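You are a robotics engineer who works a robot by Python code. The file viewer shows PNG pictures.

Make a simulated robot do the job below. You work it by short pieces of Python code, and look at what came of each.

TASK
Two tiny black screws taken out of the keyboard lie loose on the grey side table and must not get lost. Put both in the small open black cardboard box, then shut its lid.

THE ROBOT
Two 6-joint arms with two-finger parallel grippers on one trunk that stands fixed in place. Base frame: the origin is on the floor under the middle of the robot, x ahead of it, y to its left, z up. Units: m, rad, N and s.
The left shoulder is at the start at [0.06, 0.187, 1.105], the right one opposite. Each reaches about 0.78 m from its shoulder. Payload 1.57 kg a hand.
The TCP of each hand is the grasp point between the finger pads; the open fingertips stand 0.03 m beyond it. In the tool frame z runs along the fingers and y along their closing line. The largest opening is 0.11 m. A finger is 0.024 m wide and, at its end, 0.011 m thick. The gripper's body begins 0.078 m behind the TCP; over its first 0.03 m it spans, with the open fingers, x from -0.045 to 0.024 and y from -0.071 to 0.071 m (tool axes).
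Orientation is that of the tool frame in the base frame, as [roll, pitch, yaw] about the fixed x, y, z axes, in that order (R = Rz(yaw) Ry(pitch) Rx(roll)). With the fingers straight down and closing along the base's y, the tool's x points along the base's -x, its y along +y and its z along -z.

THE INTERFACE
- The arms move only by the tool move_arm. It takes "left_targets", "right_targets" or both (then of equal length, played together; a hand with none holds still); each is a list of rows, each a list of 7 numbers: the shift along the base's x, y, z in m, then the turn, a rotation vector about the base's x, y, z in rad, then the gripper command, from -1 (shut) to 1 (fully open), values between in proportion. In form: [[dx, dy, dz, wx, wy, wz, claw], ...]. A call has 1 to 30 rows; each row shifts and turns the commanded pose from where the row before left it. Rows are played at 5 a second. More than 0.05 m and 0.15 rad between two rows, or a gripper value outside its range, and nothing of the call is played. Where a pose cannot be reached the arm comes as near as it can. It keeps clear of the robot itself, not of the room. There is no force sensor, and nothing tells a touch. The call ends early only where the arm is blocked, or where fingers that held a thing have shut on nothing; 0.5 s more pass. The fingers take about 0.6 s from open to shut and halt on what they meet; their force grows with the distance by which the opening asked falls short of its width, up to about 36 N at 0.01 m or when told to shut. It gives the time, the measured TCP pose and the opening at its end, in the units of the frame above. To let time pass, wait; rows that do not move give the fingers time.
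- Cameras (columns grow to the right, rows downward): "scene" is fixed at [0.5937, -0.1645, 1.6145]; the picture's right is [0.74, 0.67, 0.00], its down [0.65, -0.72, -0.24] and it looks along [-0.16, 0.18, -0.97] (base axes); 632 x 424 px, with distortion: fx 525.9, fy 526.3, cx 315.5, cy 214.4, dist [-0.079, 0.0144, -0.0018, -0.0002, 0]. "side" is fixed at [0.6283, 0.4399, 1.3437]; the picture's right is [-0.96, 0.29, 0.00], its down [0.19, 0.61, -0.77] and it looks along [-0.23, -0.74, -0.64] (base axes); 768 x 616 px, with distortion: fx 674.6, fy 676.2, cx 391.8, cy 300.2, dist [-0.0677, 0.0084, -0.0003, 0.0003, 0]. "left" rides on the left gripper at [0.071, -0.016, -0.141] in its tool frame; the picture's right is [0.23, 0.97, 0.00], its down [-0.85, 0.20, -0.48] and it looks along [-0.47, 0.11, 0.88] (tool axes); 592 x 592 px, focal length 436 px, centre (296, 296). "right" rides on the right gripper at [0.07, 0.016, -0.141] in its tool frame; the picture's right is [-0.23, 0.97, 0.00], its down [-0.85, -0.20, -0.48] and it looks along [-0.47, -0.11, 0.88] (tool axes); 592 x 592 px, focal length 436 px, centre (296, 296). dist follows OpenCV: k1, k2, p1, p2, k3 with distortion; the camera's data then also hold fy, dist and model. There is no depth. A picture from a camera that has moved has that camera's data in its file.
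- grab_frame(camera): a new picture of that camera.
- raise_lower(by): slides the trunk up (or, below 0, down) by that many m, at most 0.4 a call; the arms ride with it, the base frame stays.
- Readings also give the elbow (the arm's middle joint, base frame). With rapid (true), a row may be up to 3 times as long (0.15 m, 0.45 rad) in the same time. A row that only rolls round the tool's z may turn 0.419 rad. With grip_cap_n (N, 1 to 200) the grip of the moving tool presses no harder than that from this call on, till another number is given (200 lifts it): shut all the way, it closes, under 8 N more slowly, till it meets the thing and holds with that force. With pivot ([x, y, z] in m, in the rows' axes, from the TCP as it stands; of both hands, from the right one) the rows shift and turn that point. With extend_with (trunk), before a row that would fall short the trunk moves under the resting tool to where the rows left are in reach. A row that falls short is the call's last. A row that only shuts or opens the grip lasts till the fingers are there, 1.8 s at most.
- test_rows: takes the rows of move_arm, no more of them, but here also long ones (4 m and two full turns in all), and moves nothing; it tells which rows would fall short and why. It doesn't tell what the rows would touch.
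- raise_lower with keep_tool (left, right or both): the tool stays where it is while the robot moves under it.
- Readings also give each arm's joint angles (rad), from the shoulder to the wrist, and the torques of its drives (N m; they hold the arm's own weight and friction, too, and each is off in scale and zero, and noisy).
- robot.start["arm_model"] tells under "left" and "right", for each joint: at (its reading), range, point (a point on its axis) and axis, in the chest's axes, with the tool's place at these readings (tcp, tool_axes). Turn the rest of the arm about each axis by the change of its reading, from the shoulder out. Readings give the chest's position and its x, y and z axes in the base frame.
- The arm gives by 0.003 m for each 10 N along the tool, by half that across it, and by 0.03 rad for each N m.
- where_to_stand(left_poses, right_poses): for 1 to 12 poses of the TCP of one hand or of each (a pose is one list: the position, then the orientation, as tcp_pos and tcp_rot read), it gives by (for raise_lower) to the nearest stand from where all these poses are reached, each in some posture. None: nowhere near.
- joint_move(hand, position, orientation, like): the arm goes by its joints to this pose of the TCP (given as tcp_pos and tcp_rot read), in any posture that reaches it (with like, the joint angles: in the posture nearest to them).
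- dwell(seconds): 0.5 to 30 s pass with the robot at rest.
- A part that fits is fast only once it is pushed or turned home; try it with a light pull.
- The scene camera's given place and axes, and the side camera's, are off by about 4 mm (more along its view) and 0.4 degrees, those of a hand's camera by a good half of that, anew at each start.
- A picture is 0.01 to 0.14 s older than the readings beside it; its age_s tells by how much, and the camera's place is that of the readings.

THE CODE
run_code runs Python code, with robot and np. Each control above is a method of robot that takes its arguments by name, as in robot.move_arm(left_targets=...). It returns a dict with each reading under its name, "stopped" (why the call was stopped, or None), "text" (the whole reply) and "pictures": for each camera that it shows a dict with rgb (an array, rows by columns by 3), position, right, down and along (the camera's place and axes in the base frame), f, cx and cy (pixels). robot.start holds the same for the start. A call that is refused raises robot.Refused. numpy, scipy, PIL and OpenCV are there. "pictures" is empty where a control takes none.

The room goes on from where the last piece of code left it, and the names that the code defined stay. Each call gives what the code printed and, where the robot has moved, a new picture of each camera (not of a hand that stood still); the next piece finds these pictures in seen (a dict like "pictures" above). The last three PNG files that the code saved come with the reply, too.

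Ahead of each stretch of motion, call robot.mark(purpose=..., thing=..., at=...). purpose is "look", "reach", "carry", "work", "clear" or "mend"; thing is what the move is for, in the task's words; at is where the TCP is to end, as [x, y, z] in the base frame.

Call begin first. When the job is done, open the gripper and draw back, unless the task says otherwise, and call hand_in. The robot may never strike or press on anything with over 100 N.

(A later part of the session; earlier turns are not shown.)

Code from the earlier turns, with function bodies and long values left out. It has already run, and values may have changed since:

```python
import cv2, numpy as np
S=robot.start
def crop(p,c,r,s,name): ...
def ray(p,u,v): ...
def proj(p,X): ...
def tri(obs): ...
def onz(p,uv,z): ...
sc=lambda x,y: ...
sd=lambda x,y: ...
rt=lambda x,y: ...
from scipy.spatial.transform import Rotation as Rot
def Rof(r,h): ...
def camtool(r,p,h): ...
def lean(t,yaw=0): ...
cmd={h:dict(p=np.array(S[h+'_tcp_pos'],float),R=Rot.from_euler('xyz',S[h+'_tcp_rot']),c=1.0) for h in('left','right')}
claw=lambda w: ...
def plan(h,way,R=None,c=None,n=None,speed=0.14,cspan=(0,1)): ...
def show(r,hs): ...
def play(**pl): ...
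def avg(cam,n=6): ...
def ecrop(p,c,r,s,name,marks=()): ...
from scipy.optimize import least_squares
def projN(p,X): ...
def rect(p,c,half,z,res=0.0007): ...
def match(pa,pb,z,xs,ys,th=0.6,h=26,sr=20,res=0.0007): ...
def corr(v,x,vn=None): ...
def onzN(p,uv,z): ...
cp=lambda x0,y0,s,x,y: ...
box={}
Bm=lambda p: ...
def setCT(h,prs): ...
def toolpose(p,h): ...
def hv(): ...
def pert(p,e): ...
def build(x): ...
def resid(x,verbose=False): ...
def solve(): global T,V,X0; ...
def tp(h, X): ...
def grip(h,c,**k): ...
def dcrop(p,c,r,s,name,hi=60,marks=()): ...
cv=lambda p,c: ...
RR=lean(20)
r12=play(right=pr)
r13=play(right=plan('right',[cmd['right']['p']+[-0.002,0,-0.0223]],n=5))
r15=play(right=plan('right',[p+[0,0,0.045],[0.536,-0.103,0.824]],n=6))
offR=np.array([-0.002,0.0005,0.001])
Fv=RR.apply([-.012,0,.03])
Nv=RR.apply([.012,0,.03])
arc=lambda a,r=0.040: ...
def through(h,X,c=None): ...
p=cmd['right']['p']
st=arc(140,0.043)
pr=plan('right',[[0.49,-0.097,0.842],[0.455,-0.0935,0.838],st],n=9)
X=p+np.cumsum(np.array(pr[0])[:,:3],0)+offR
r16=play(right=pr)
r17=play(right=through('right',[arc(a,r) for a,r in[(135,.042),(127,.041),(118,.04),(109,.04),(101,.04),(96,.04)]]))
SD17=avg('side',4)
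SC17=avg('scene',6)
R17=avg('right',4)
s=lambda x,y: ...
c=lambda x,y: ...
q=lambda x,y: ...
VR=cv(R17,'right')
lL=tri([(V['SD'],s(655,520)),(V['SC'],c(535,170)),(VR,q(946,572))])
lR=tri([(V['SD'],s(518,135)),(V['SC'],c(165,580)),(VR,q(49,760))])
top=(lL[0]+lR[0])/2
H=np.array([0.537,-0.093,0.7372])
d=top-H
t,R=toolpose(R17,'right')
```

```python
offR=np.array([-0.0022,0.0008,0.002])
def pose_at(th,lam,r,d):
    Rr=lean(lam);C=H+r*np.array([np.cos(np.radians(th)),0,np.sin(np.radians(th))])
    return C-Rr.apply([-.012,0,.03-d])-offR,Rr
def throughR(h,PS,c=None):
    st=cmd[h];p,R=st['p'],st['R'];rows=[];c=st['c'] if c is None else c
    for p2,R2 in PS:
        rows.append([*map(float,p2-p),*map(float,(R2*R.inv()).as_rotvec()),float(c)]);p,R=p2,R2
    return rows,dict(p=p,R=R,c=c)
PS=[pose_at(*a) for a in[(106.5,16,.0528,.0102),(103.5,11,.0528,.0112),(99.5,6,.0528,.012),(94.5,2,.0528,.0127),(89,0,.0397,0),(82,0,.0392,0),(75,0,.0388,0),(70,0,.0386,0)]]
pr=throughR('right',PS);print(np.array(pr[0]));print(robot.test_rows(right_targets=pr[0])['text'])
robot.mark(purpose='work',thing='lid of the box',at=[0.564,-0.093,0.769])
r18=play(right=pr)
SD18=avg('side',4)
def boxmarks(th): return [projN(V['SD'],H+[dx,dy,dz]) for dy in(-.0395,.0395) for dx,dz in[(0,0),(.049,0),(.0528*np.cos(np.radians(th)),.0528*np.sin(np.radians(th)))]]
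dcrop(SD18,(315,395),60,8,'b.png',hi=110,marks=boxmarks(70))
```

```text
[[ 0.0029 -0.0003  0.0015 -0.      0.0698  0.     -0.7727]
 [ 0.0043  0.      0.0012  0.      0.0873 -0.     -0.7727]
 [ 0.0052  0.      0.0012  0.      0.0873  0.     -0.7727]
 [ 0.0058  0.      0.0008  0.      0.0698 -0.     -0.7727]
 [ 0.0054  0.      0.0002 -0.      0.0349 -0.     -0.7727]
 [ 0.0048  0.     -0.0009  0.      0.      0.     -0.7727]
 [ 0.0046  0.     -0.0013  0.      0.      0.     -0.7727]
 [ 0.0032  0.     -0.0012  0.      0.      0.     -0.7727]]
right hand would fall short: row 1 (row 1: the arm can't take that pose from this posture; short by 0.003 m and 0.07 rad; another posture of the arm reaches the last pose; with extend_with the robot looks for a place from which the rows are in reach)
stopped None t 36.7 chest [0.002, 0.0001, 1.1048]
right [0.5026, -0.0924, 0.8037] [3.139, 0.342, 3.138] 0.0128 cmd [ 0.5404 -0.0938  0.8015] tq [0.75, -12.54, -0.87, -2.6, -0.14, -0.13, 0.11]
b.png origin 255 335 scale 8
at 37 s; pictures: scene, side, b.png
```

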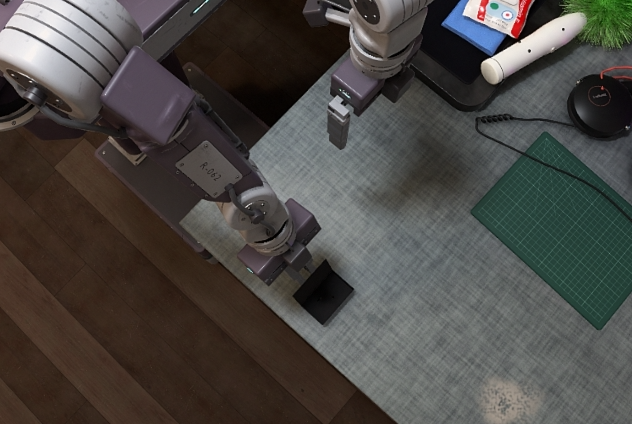

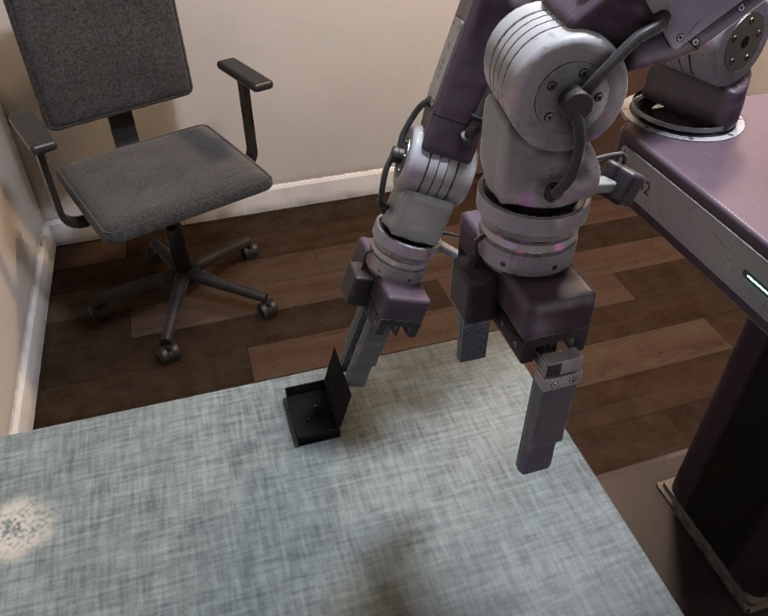

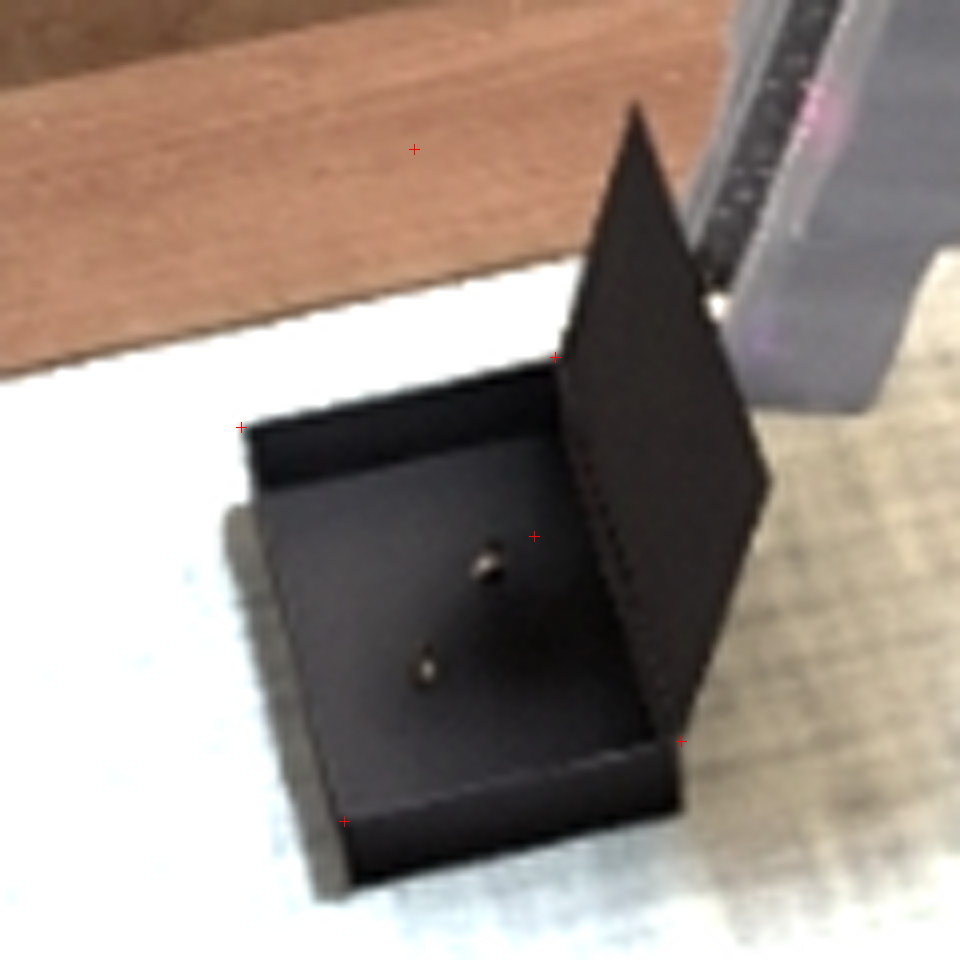

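```python
print(r18['text'])
for r in(r12,r13,r15,r16,r17,r18):print(r['right_joint angles'])
AM=S['arm_model']['right']
def fk(qq,r=r18):
    Rm=np.eye(3);t=np.zeros(3)
    for a,q0,pt,ax in zip(qq,AM['at'],AM['point'],AM['axis']):
        if not np.any(ax):continue
        Q=Rot.from_rotvec(np.array(ax)/np.linalg.norm(ax)*(a-q0)).as_matrix();pt=np.array(pt)
        t=t+Rm@(pt-Q@pt);Rm=Rm@Q
    Cx=np.array(r['chest axes']).T
    return np.array(r['chest position'])+Cx@(t+Rm@AM['tcp']),Cx@Rm@np.array(AM['tool_axes']).T
def ik(p,R,q0):
    f=lambda qq:np.r_[(fk(qq)[0]-p),0.3*(Rot.from_matrix(fk(qq)[1])*R.inv()).as_rotvec(),1e-5*(qq-q0)]
    return least_squares(f,q0).x
qq=np.array(r18['right_joint angles']);print(fk(qq))
for p_,R_ in PS:
    qq=ik(p_+offR,R_,qq);print(qq)
```

```text
clock: 36.7
left_tcp_pos: [0.4393, 0.1207, 0.961]
left_tcp_rot: [-3.14, 0.004, -3.141]
left_gripper_width: 0.11
left_joint angles: [-0.173, 0.501, 0.0, 1.763, 0.002, 0.873, 0.171]
left_joint torques: [-0.09, -10.14, -0.34, -4.55, 0.07, 0.07, 0.1]
left_elbow: [0.2259, 0.1578, 1.3366]
right_tcp_pos: [0.5026, -0.0924, 0.8037]
right_tcp_rot: [3.139, 0.342, 3.138]
right_gripper_width: 0.0128
right_joint angles: [-0.257, 0.909, 0.0, 1.85, -1.058, 0.098, 1.3]
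right_joint torques: [0.75, -12.54, -0.87, -2.6, -0.14, -0.13, 0.11]
right_elbow: [0.2975, -0.1231, 1.2563]
right hand out of reach, approached as far as the arm can: row 1 (row 1: the arm can't take that pose from this posture; short by 0.003 m and 0.07 rad)
right joints allow a turn about the tool's z of: [1.92, -4.363]
trunk travel left (down, up): [-0.633, 0.357]
chest position: [0.002, 0.0001, 1.1048]
chest axes: [[1.0, 0.0, -0.0017], [0.0, 1.0, -0.0001], [0.0017, 0.0001, 1.0]]
[-0.199, 1.047, 0.0, 1.616, -0.469, 0.147, 0.654]
[-0.199, 1.105, 0.0, 1.6, -0.642, 0.11, 0.829]
[-0.213, 0.897, 0.0, 1.733, -0.414, 0.18, 0.611]
[-0.281, 0.909, 0.0, 1.981, -2.318, 0.131, 2.59]
[-0.26, 0.908, 0.0, 1.861, -1.265, 0.093, 1.511]
[-0.257, 0.909, 0.0, 1.85, -1.058, 0.098, 1.3]
(array([ 0.501 , -0.0924,  0.8049]), array([[-0.9412,  0.0012,  0.3378],
       [ 0.0013,  1.    ,  0.0001],
       [-0.3378,  0.0005, -0.9412]]))
[-0.243   0.932  -0.      1.7573 -0.3512  0.1921  0.5794]
[-0.2285  0.965  -0.      1.6283 -0.1199  0.3634  0.3367]
[-0.215   1.0147 -0.      1.4774 -0.0415  0.5474  0.2494]
[-0.2045  1.0718 -0.      1.3291 -0.0098  0.7064  0.2119]
[-0.1985  1.1143 -0.      1.2273  0.001   0.7998  0.1979]
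[-0.1965  1.1325 -0.      1.1892  0.001   0.8197  0.196 ]
[-0.1947  1.152  -0.      1.1506  0.0009  0.8388  0.1941]
[-0.1934  1.1665  0.      1.1227  0.0009  0.8521  0.1929]
at 37 s; pictures: none, as the robot has not moved
```

```python
cmd['right']['p']=np.array([0.5047,-0.0935,0.8005]);cmd['right']['R']=lean(19.4)
PS=[pose_at(*a) for a in[(107.5,18.6,.0528,.0096),(107.2,17.5,.0528,.0099),(106.3,15.8,.0528,.0104),(104.5,13,.0528,.011),(102,9,.0528,.0117),(98.5,5,.0528,.0123),(94,1.5,.0528,.0129),(88.5,0,.0395,0),(82,0,.0391,0),(75,0,.0388,0),(70,0,.0386,0)]]
pr=throughR('right',PS);print(np.array(pr[0]));print(robot.test_rows(right_targets=pr[0])['text'])
qq=np.array(r18['right_joint angles'])
for p_,R_ in PS:
    qq=ik(p_+offR,R_,qq);print(qq)
```

```text
[[ 0.0007 -0.0003  0.0006 -0.      0.014  -0.     -0.7727]
 [ 0.0007  0.      0.0001  0.      0.0192 -0.     -0.7727]
 [ 0.0014  0.      0.0003  0.      0.0297 -0.     -0.7727]
 [ 0.0025  0.      0.0007 -0.      0.0489  0.     -0.7727]
 [ 0.0035  0.      0.0009  0.      0.0698 -0.     -0.7727]
 [ 0.0044  0.      0.001  -0.      0.0698 -0.     -0.7727]
 [ 0.0052  0.      0.0006 -0.      0.0611 -0.     -0.7727]
 [ 0.0052  0.      0.      0.      0.0262  0.     -0.7727]
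 [ 0.0044  0.     -0.0008  0.      0.      0.     -0.7727]
 [ 0.0046  0.     -0.0012  0.      0.      0.     -0.7727]
 [ 0.0032  0.     -0.0012  0.      0.      0.     -0.7727]]
every row is in reach
[-0.2509  0.9211 -0.      1.8164 -0.7269  0.1185  0.9619]
[-0.2476  0.9253 -0.      1.7922 -0.5237  0.1466  0.7558]
[-0.2423  0.9336 -0.      1.7517 -0.3339  0.1987  0.5615]
[-0.234   0.9508  0.      1.6804 -0.1788  0.2937  0.3996]
[-0.2229  0.9832  0.      1.5705 -0.0804  0.4357  0.2933]
[-0.2124  1.0275 -0.      1.4434 -0.032   0.5855  0.2383]
[-0.2033  1.0799 -0.      1.3098 -0.0069  0.7261  0.2084]
[-0.1984  1.116   0.      1.2245  0.001   0.8009  0.1977]
[-0.1966  1.1327 -0.      1.1892  0.001   0.8194  0.196 ]
[-0.1947  1.152  -0.      1.1506  0.0009  0.8388  0.1941]
[-0.1934  1.1665  0.      1.1227  0.0009  0.8521  0.1929]
at 37 s; pictures: scene, side
```

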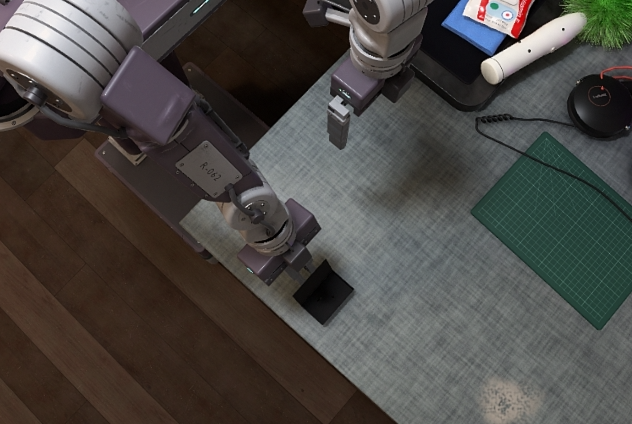

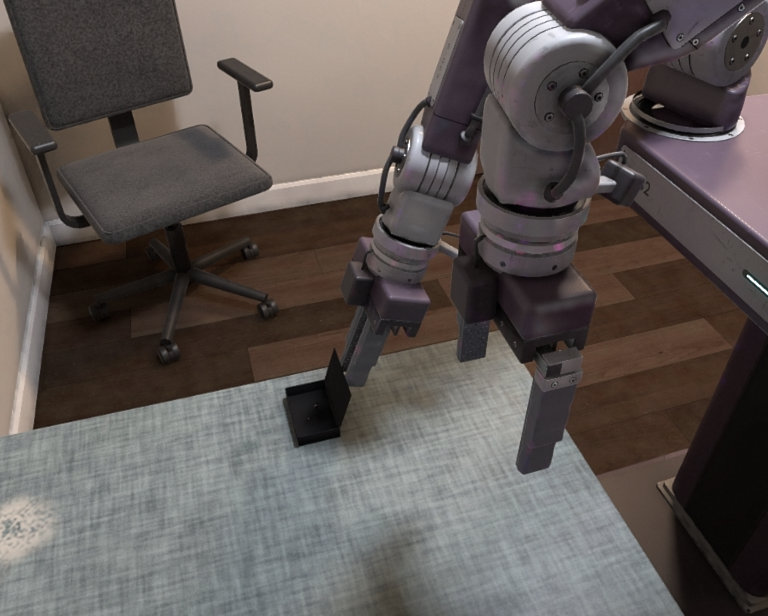

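```python
r19=play(right=pr)
SD19=avg('side',4);SC19=avg('scene',4)
dcrop(SD19,(315,395),60,8,'b.png',hi=110,marks=boxmarks(70))
```

```text
stopped None t 39.2 chest [0.0022, 0.0001, 1.1048]
right [0.5375, -0.0925, 0.8031] [3.14, 0.005, 3.141] 0.0128 cmd [ 0.5404 -0.0938  0.8015] tq [1.02, -15.35, -0.95, -3.22, -0.1, -0.08, 0.11]
b.png origin 255 335 scale 8
at 39 s; pictures: scene, right, side, b.png
```

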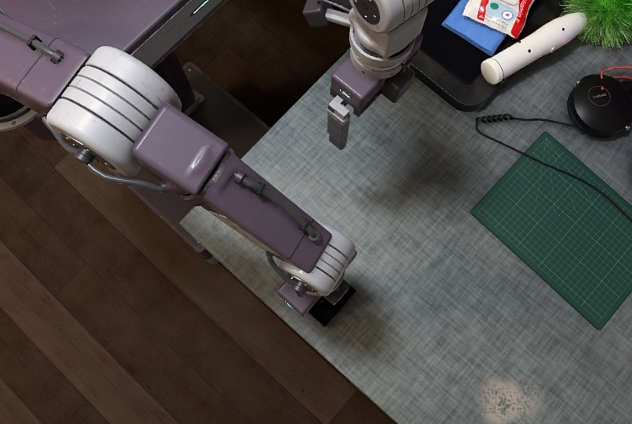

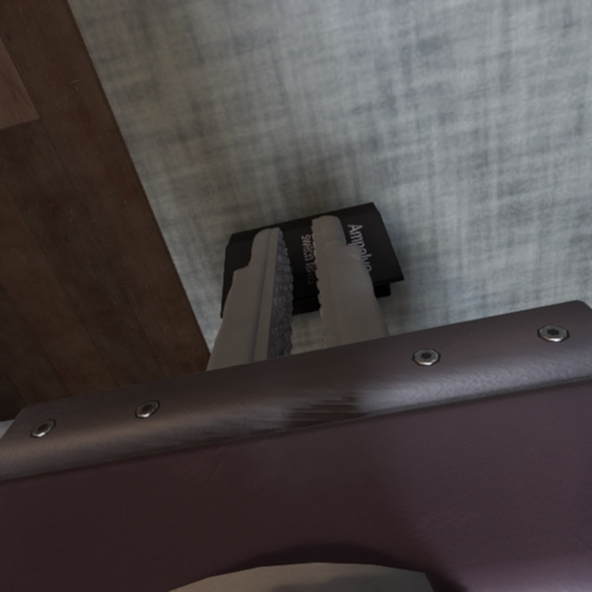

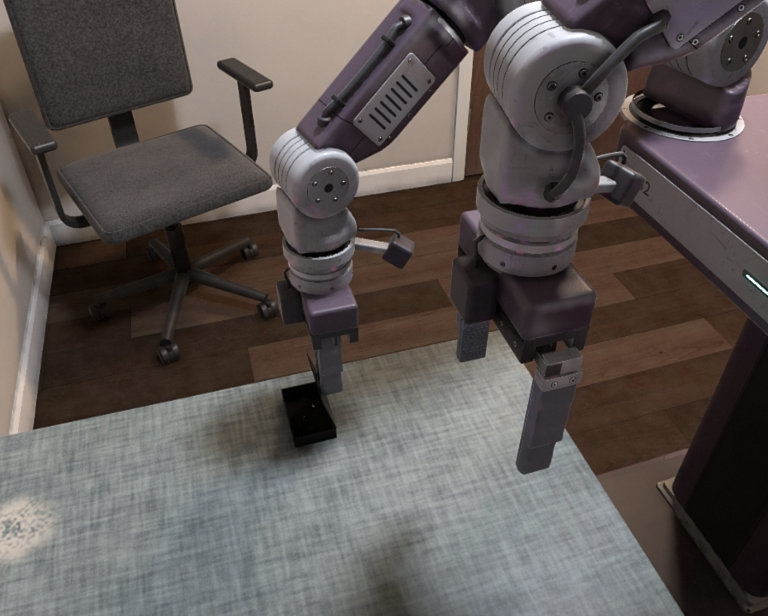

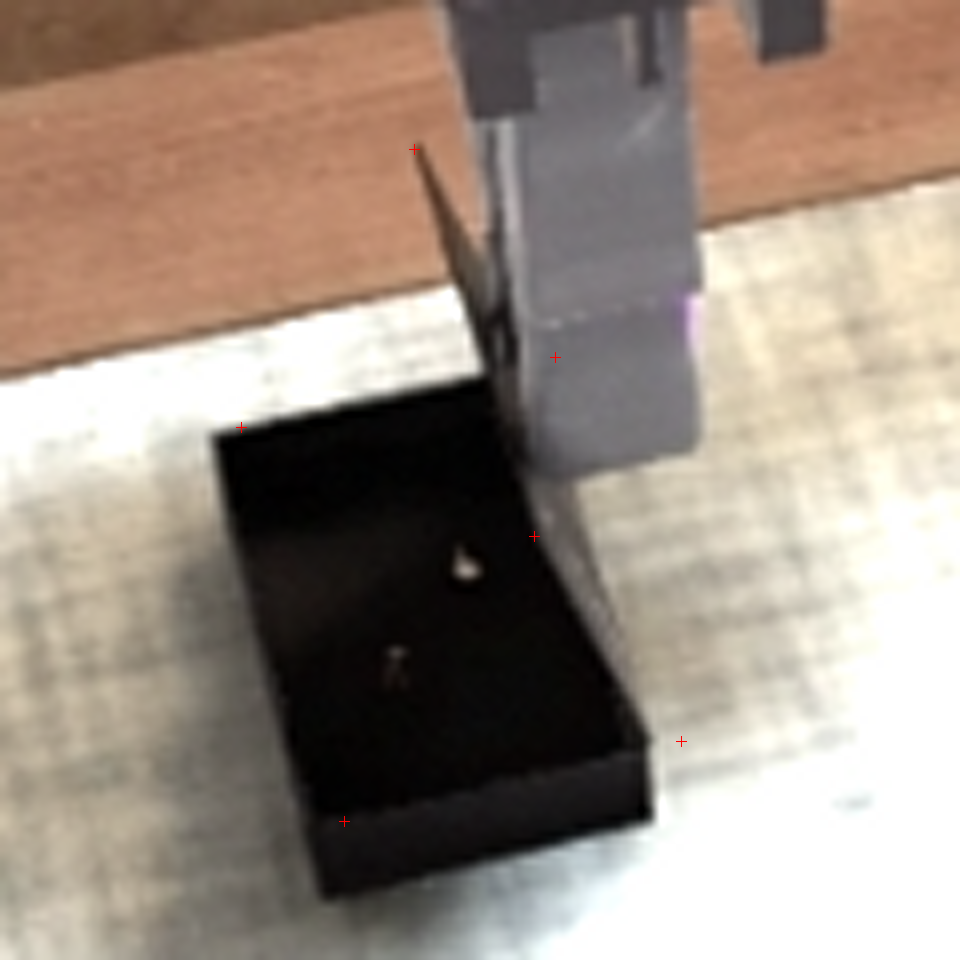

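```python
s=lambda x,y:cp(255,335,8,x,y)
print(onz(V['SD'],s(652,744),0.7372),onz(V['SD'],s(210,436),0.7372),onz(V['SD'],s(656,820),0.7208),onz(V['SD'],s(322,900),0.7208))
H=np.array([0.541,-0.093,0.7372]);offR=np.array([-0.0025,0.001,0.0018])
PS=[pose_at(a,0,r,0) for a,r in[(73,.0365),(66,.0358),(57,.0352),(47,.035),(36,.035),(25,.035),(15,.035),(8,.035),(3.5,.035),(1.2,.035)]]
pr=throughR('right',PS);tx=robot.test_rows(right_targets=pr[0])['text'];print(tx,PS[-1][0]+offR)
assert tx.startswith('every')
r20=play(right=pr)
SD20=avg('side',8);R20=avg('right',6);L20=avg('left',6)
dcrop(SD20,(310,415),40,12,'b.png',hi=110);dcrop(R20,(305,245),110,4,'a.png',hi=100)
```

```text
[ 0.5411 -0.0544  0.7372] [ 0.5909 -0.1321  0.7372] [ 0.5415 -0.0539  0.7208] [ 0.5908 -0.054   0.7208]
every row is in reach [ 0.564  -0.093   0.7679]
stopped None t 41.5 chest [0.0016, 0.0003, 1.1049]
right [0.5654, -0.0919, 0.7697] [3.137, 0.008, -3.141] 0.0127 cmd [ 0.5665 -0.094   0.7661] tq [1.43, -13.84, -0.95, -3.29, -0.24, 0.0, 0.1]
b.png origin 270 375 scale 12
a.png origin 195 135 scale 4
at 42 s; pictures: scene, right, side, b.png, a.png
```

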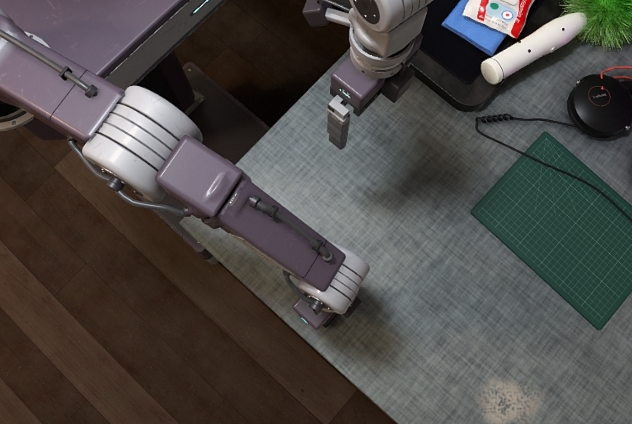

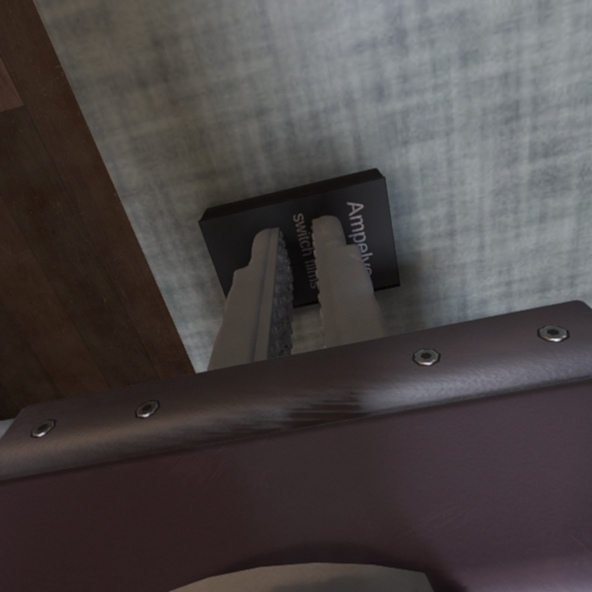

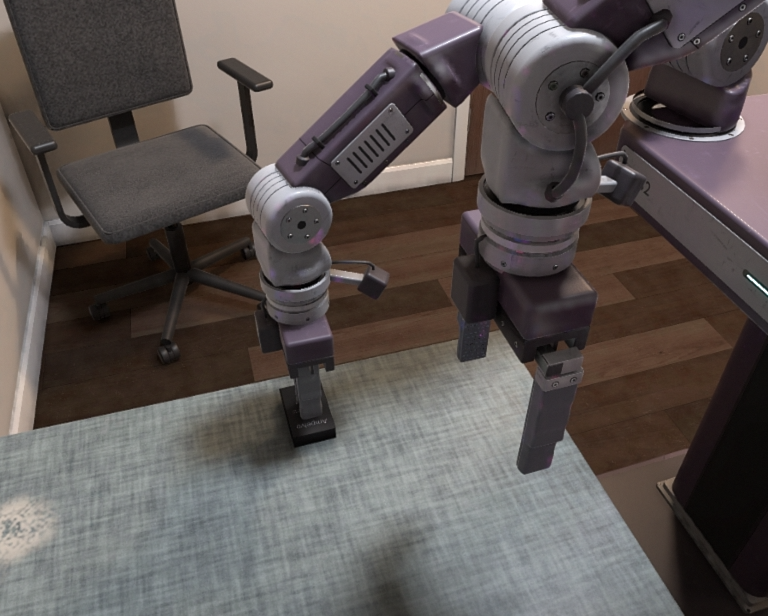

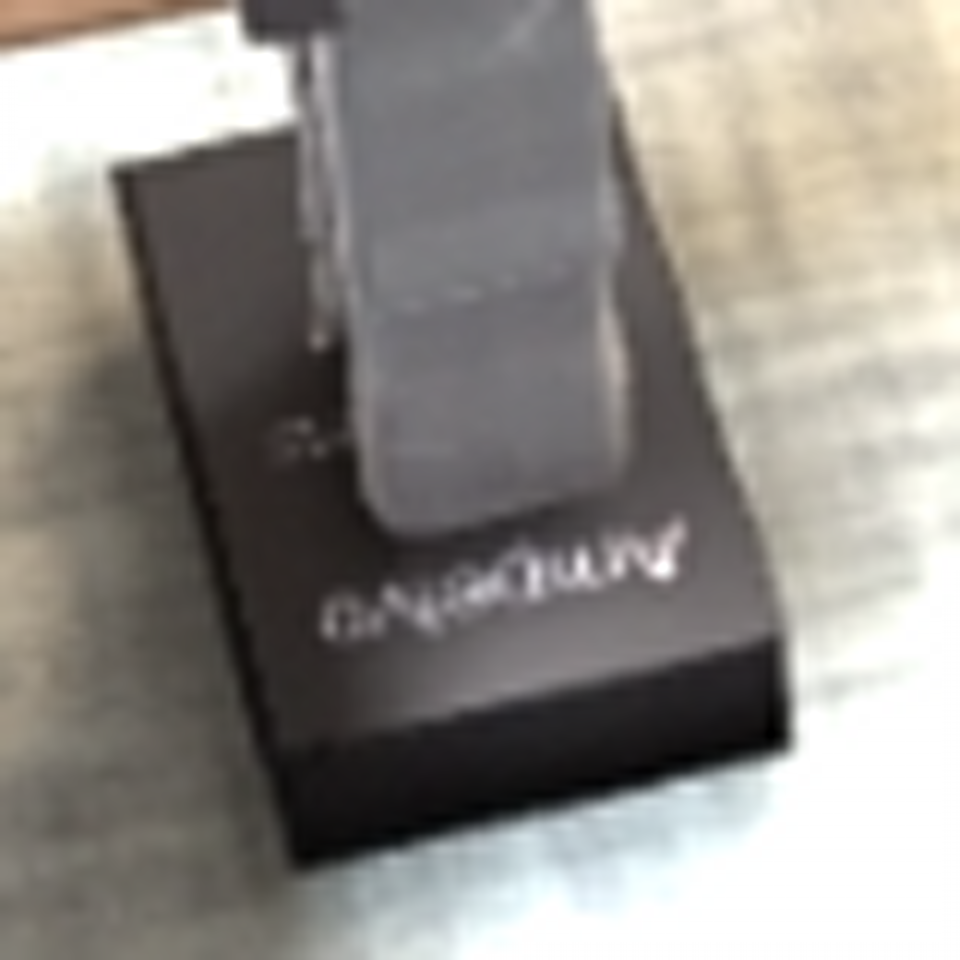

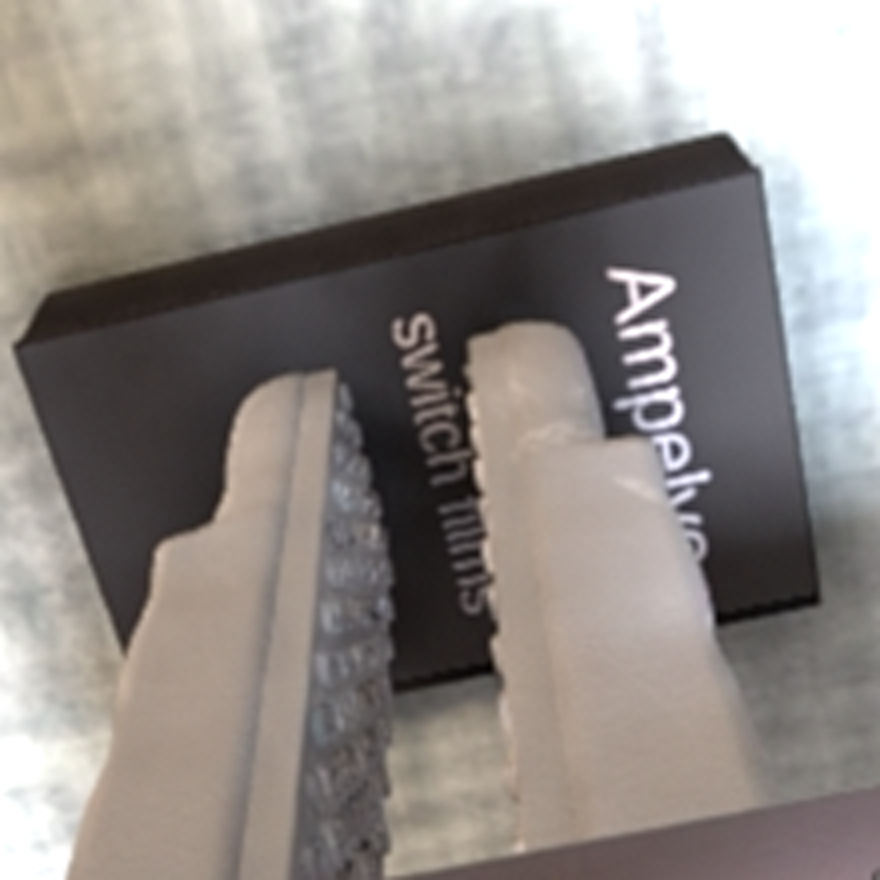

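```python
def refine(p,c):
    v=cv(p,c);ms=[]
    for ref in('SD','SC'):
        m=match(V[ref],v,X0[24],np.arange(0.38,0.75,0.016),np.arange(-0.14,0.15,0.016),th=0.8,sr=10,h=20)
        ms+=m
    Xw=np.array([[q[2],q[3],X0[24]] for q in ms]);uv=np.array([q[1] for q in ms])
    f=lambda e:np.r_[(projN(pert(v,e),Xw)-uv).ravel()/0.3,e/np.array([.001]*3+[.003]*3)]
    e=least_squares(f,np.zeros(6),loss='soft_l1',x_scale=0.001).x;print(len(ms),e)
    return pert(v,e)
VR=refine(R20,'right')
s=lambda x,y:cp(270,375,12,x,y);q=lambda x,y:cp(195,135,4,x,y)
print('hingeL top',tri([(V['SD'],s(784,630)),(VR,q(762,170))]))
print('base L',tri([(V['SD'],s(795,748)),(VR,q(726,131))]))
print('lid tip L',tri([(V['SD'],s(256,756)),(VR,q(822,603))]))
dcrop(SD20,(313,433),25,20,'b.png',hi=90);dcrop(R20,(390,280),20,20,'a.png',hi=100)
```

```text
36 [ 0.0012  0.0007 -0.0014 -0.0018 -0.0012 -0.0007]
hingeL top (array([ 0.5424, -0.0534,  0.7396]), [0.0002, 0.0002])
base L (array([ 0.5423, -0.0539,  0.7214]), [0.0001, 0.0001])
lid tip L (array([ 0.5932, -0.0533,  0.7392]), [0.0005, 0.0005])
b.png origin 288 408 scale 20
a.png origin 370 260 scale 20
at 42 s; pictures: b.png, a.png
```

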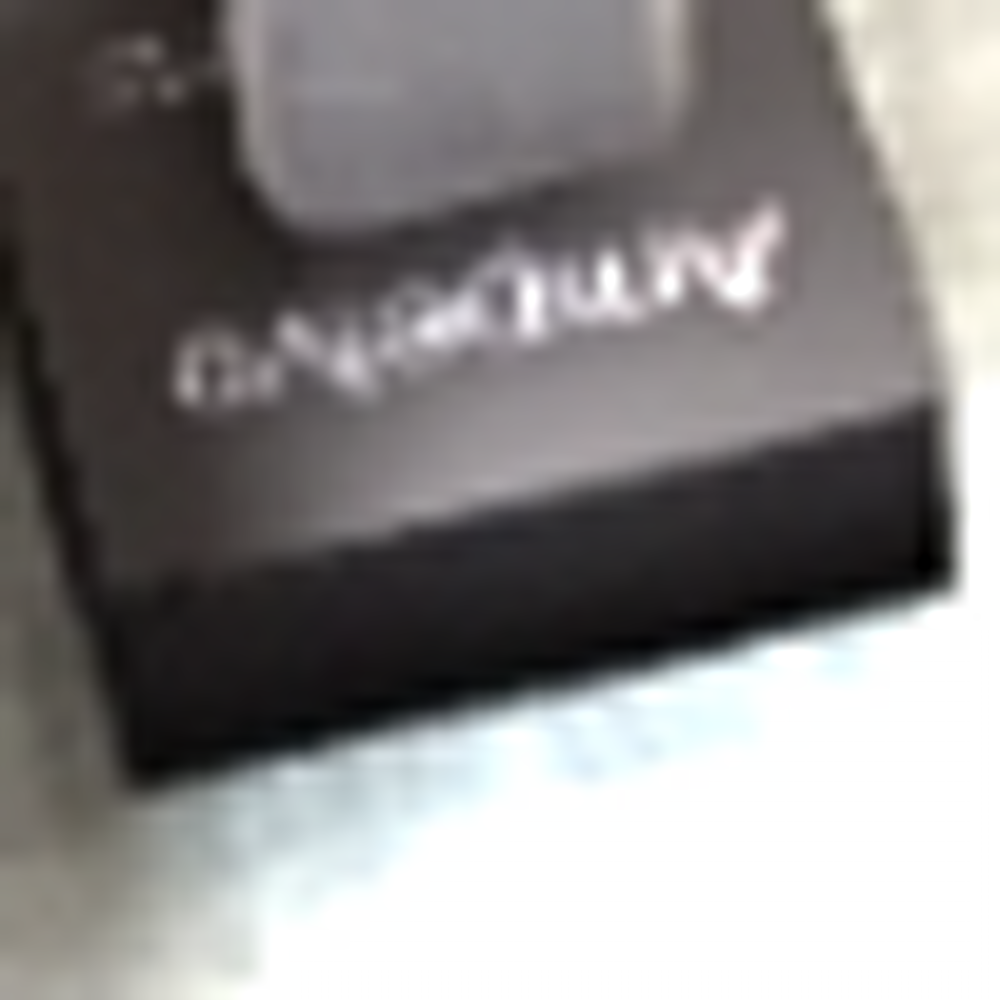

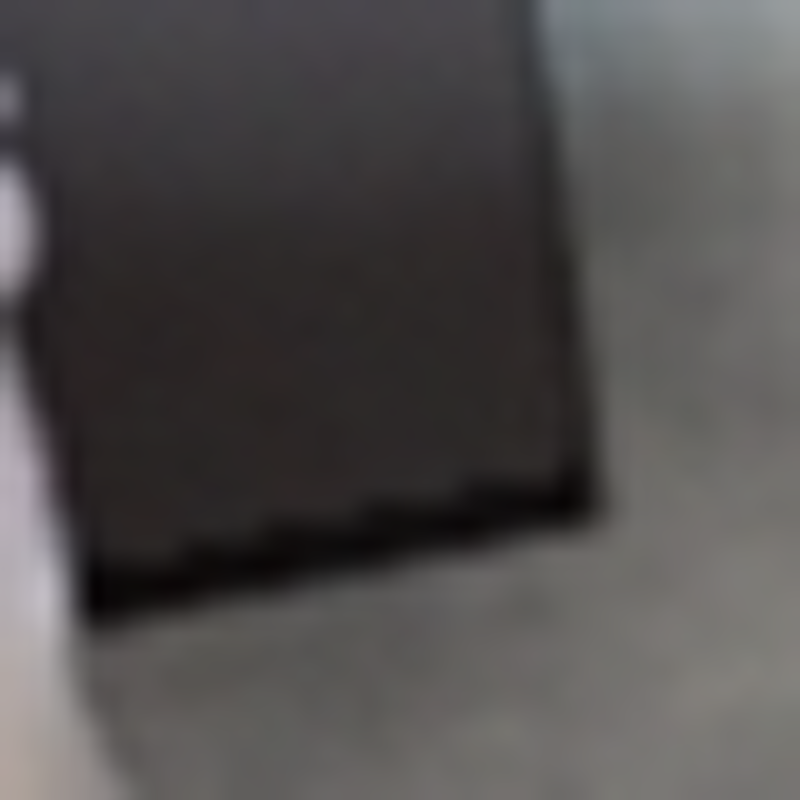

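```python
p=cmd['right']['p'];end=np.array([0.47,-0.21,0.94])
pr=plan('right',[p+[0,0,0.09],end],c=1.0,n=11,cspan=(0.3,1))
tx=robot.test_rows(right_targets=pr[0])['text'];print(tx);assert tx.startswith('every')
robot.mark(purpose='clear',thing='lid of the box',at=list(map(float,end)))
r21=play(right=pr)
SD21=avg('side',8);SC21=avg('scene',8);R21=avg('right',6)
dcrop(SD21,(310,415),40,12,'b.png',hi=110,marks=[s(784,630),s(256,756),s(795,748),s(108,168)]);dcrop(SC21,(350,290),70,7,'a.png',hi=190)
```

```text
every row is in reach
stopped None t 44.3 chest [0.0019, -0.0003, 1.1048]
right [0.4673, -0.2109, 0.9434] [-3.141, 0.006, -3.141] 0.1095 cmd [ 0.47 -0.21  0.94] tq [0.41, -11.35, -0.87, -3.78, -0.19, 0.08, 0.17]
b.png origin 270 375 scale 12
a.png origin 280 220 scale 7
at 44 s; pictures: scene, right, side, b.png, a.png
```

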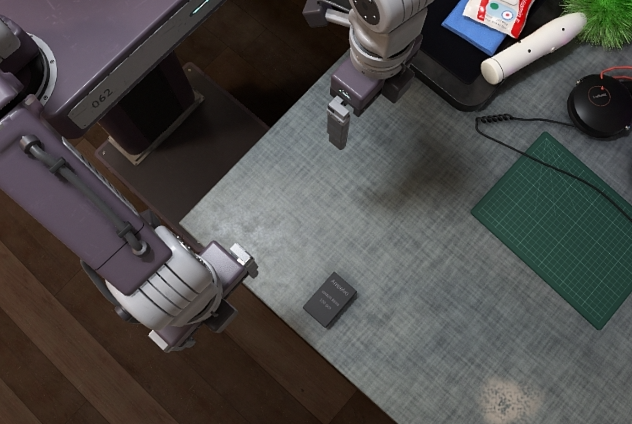

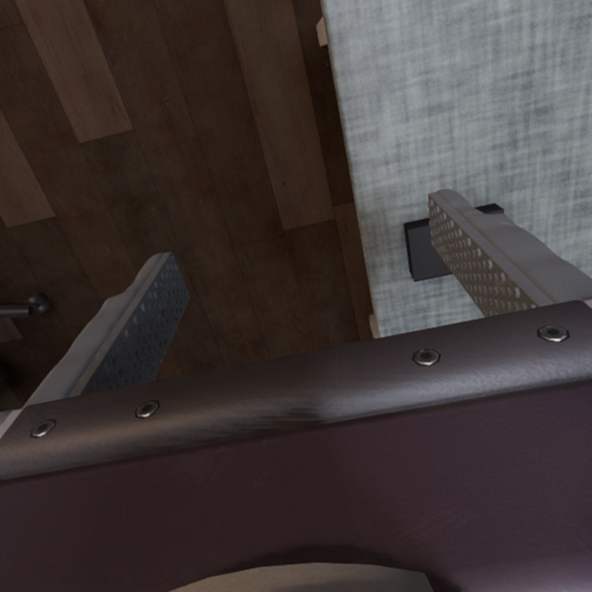

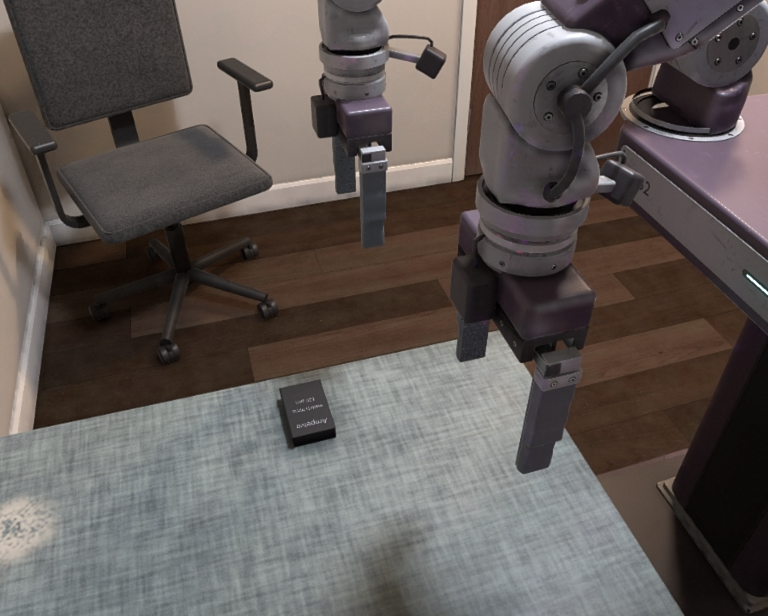

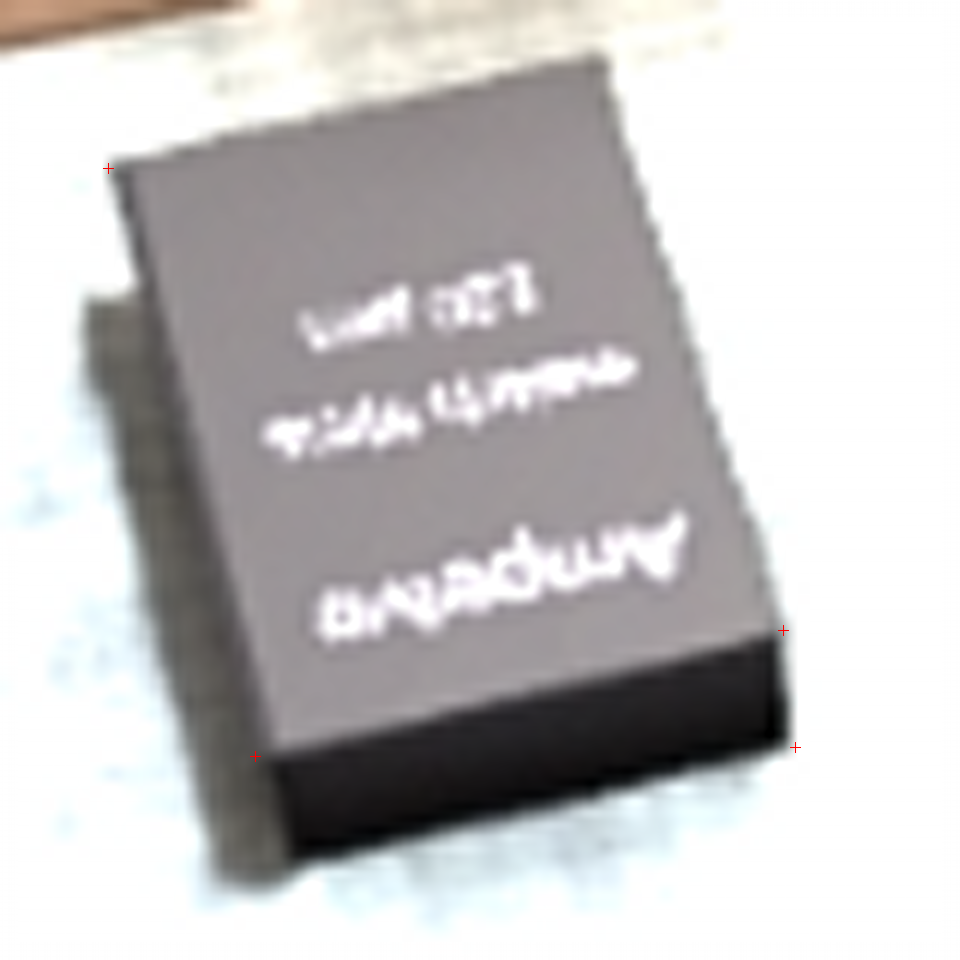

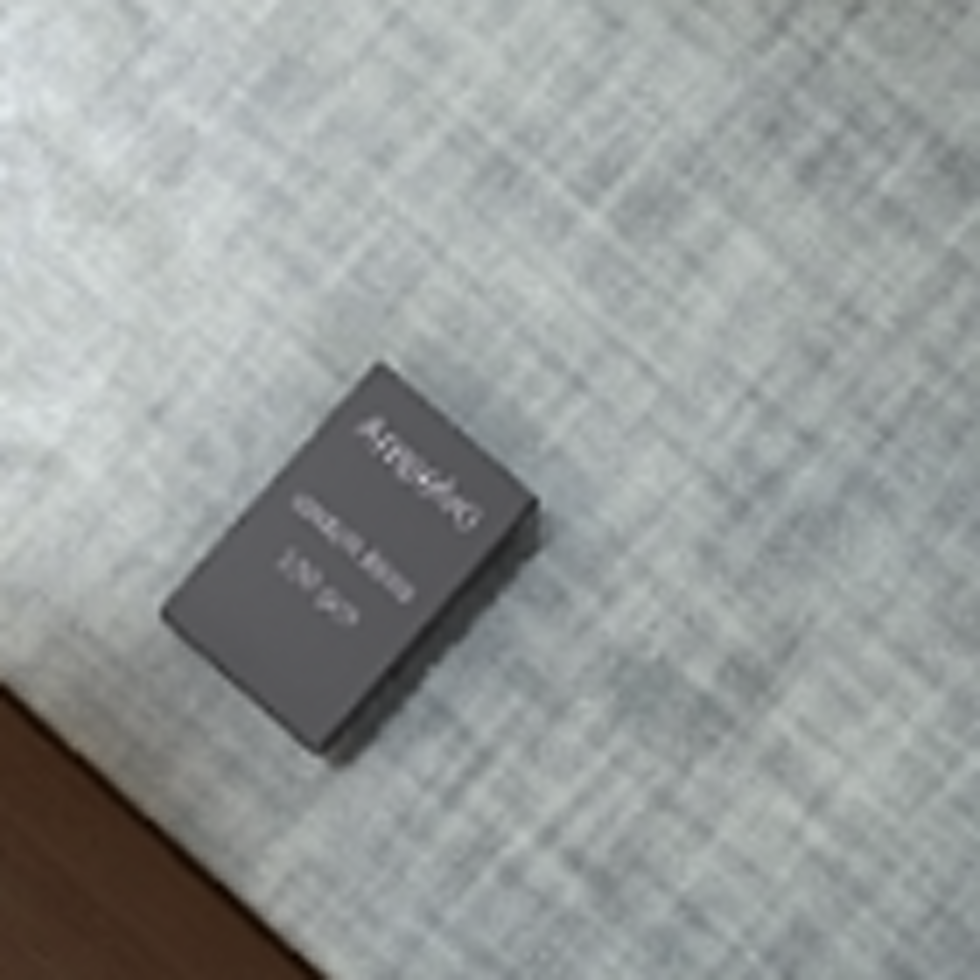

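Request:
hand_in()

```text
Handed in.
```

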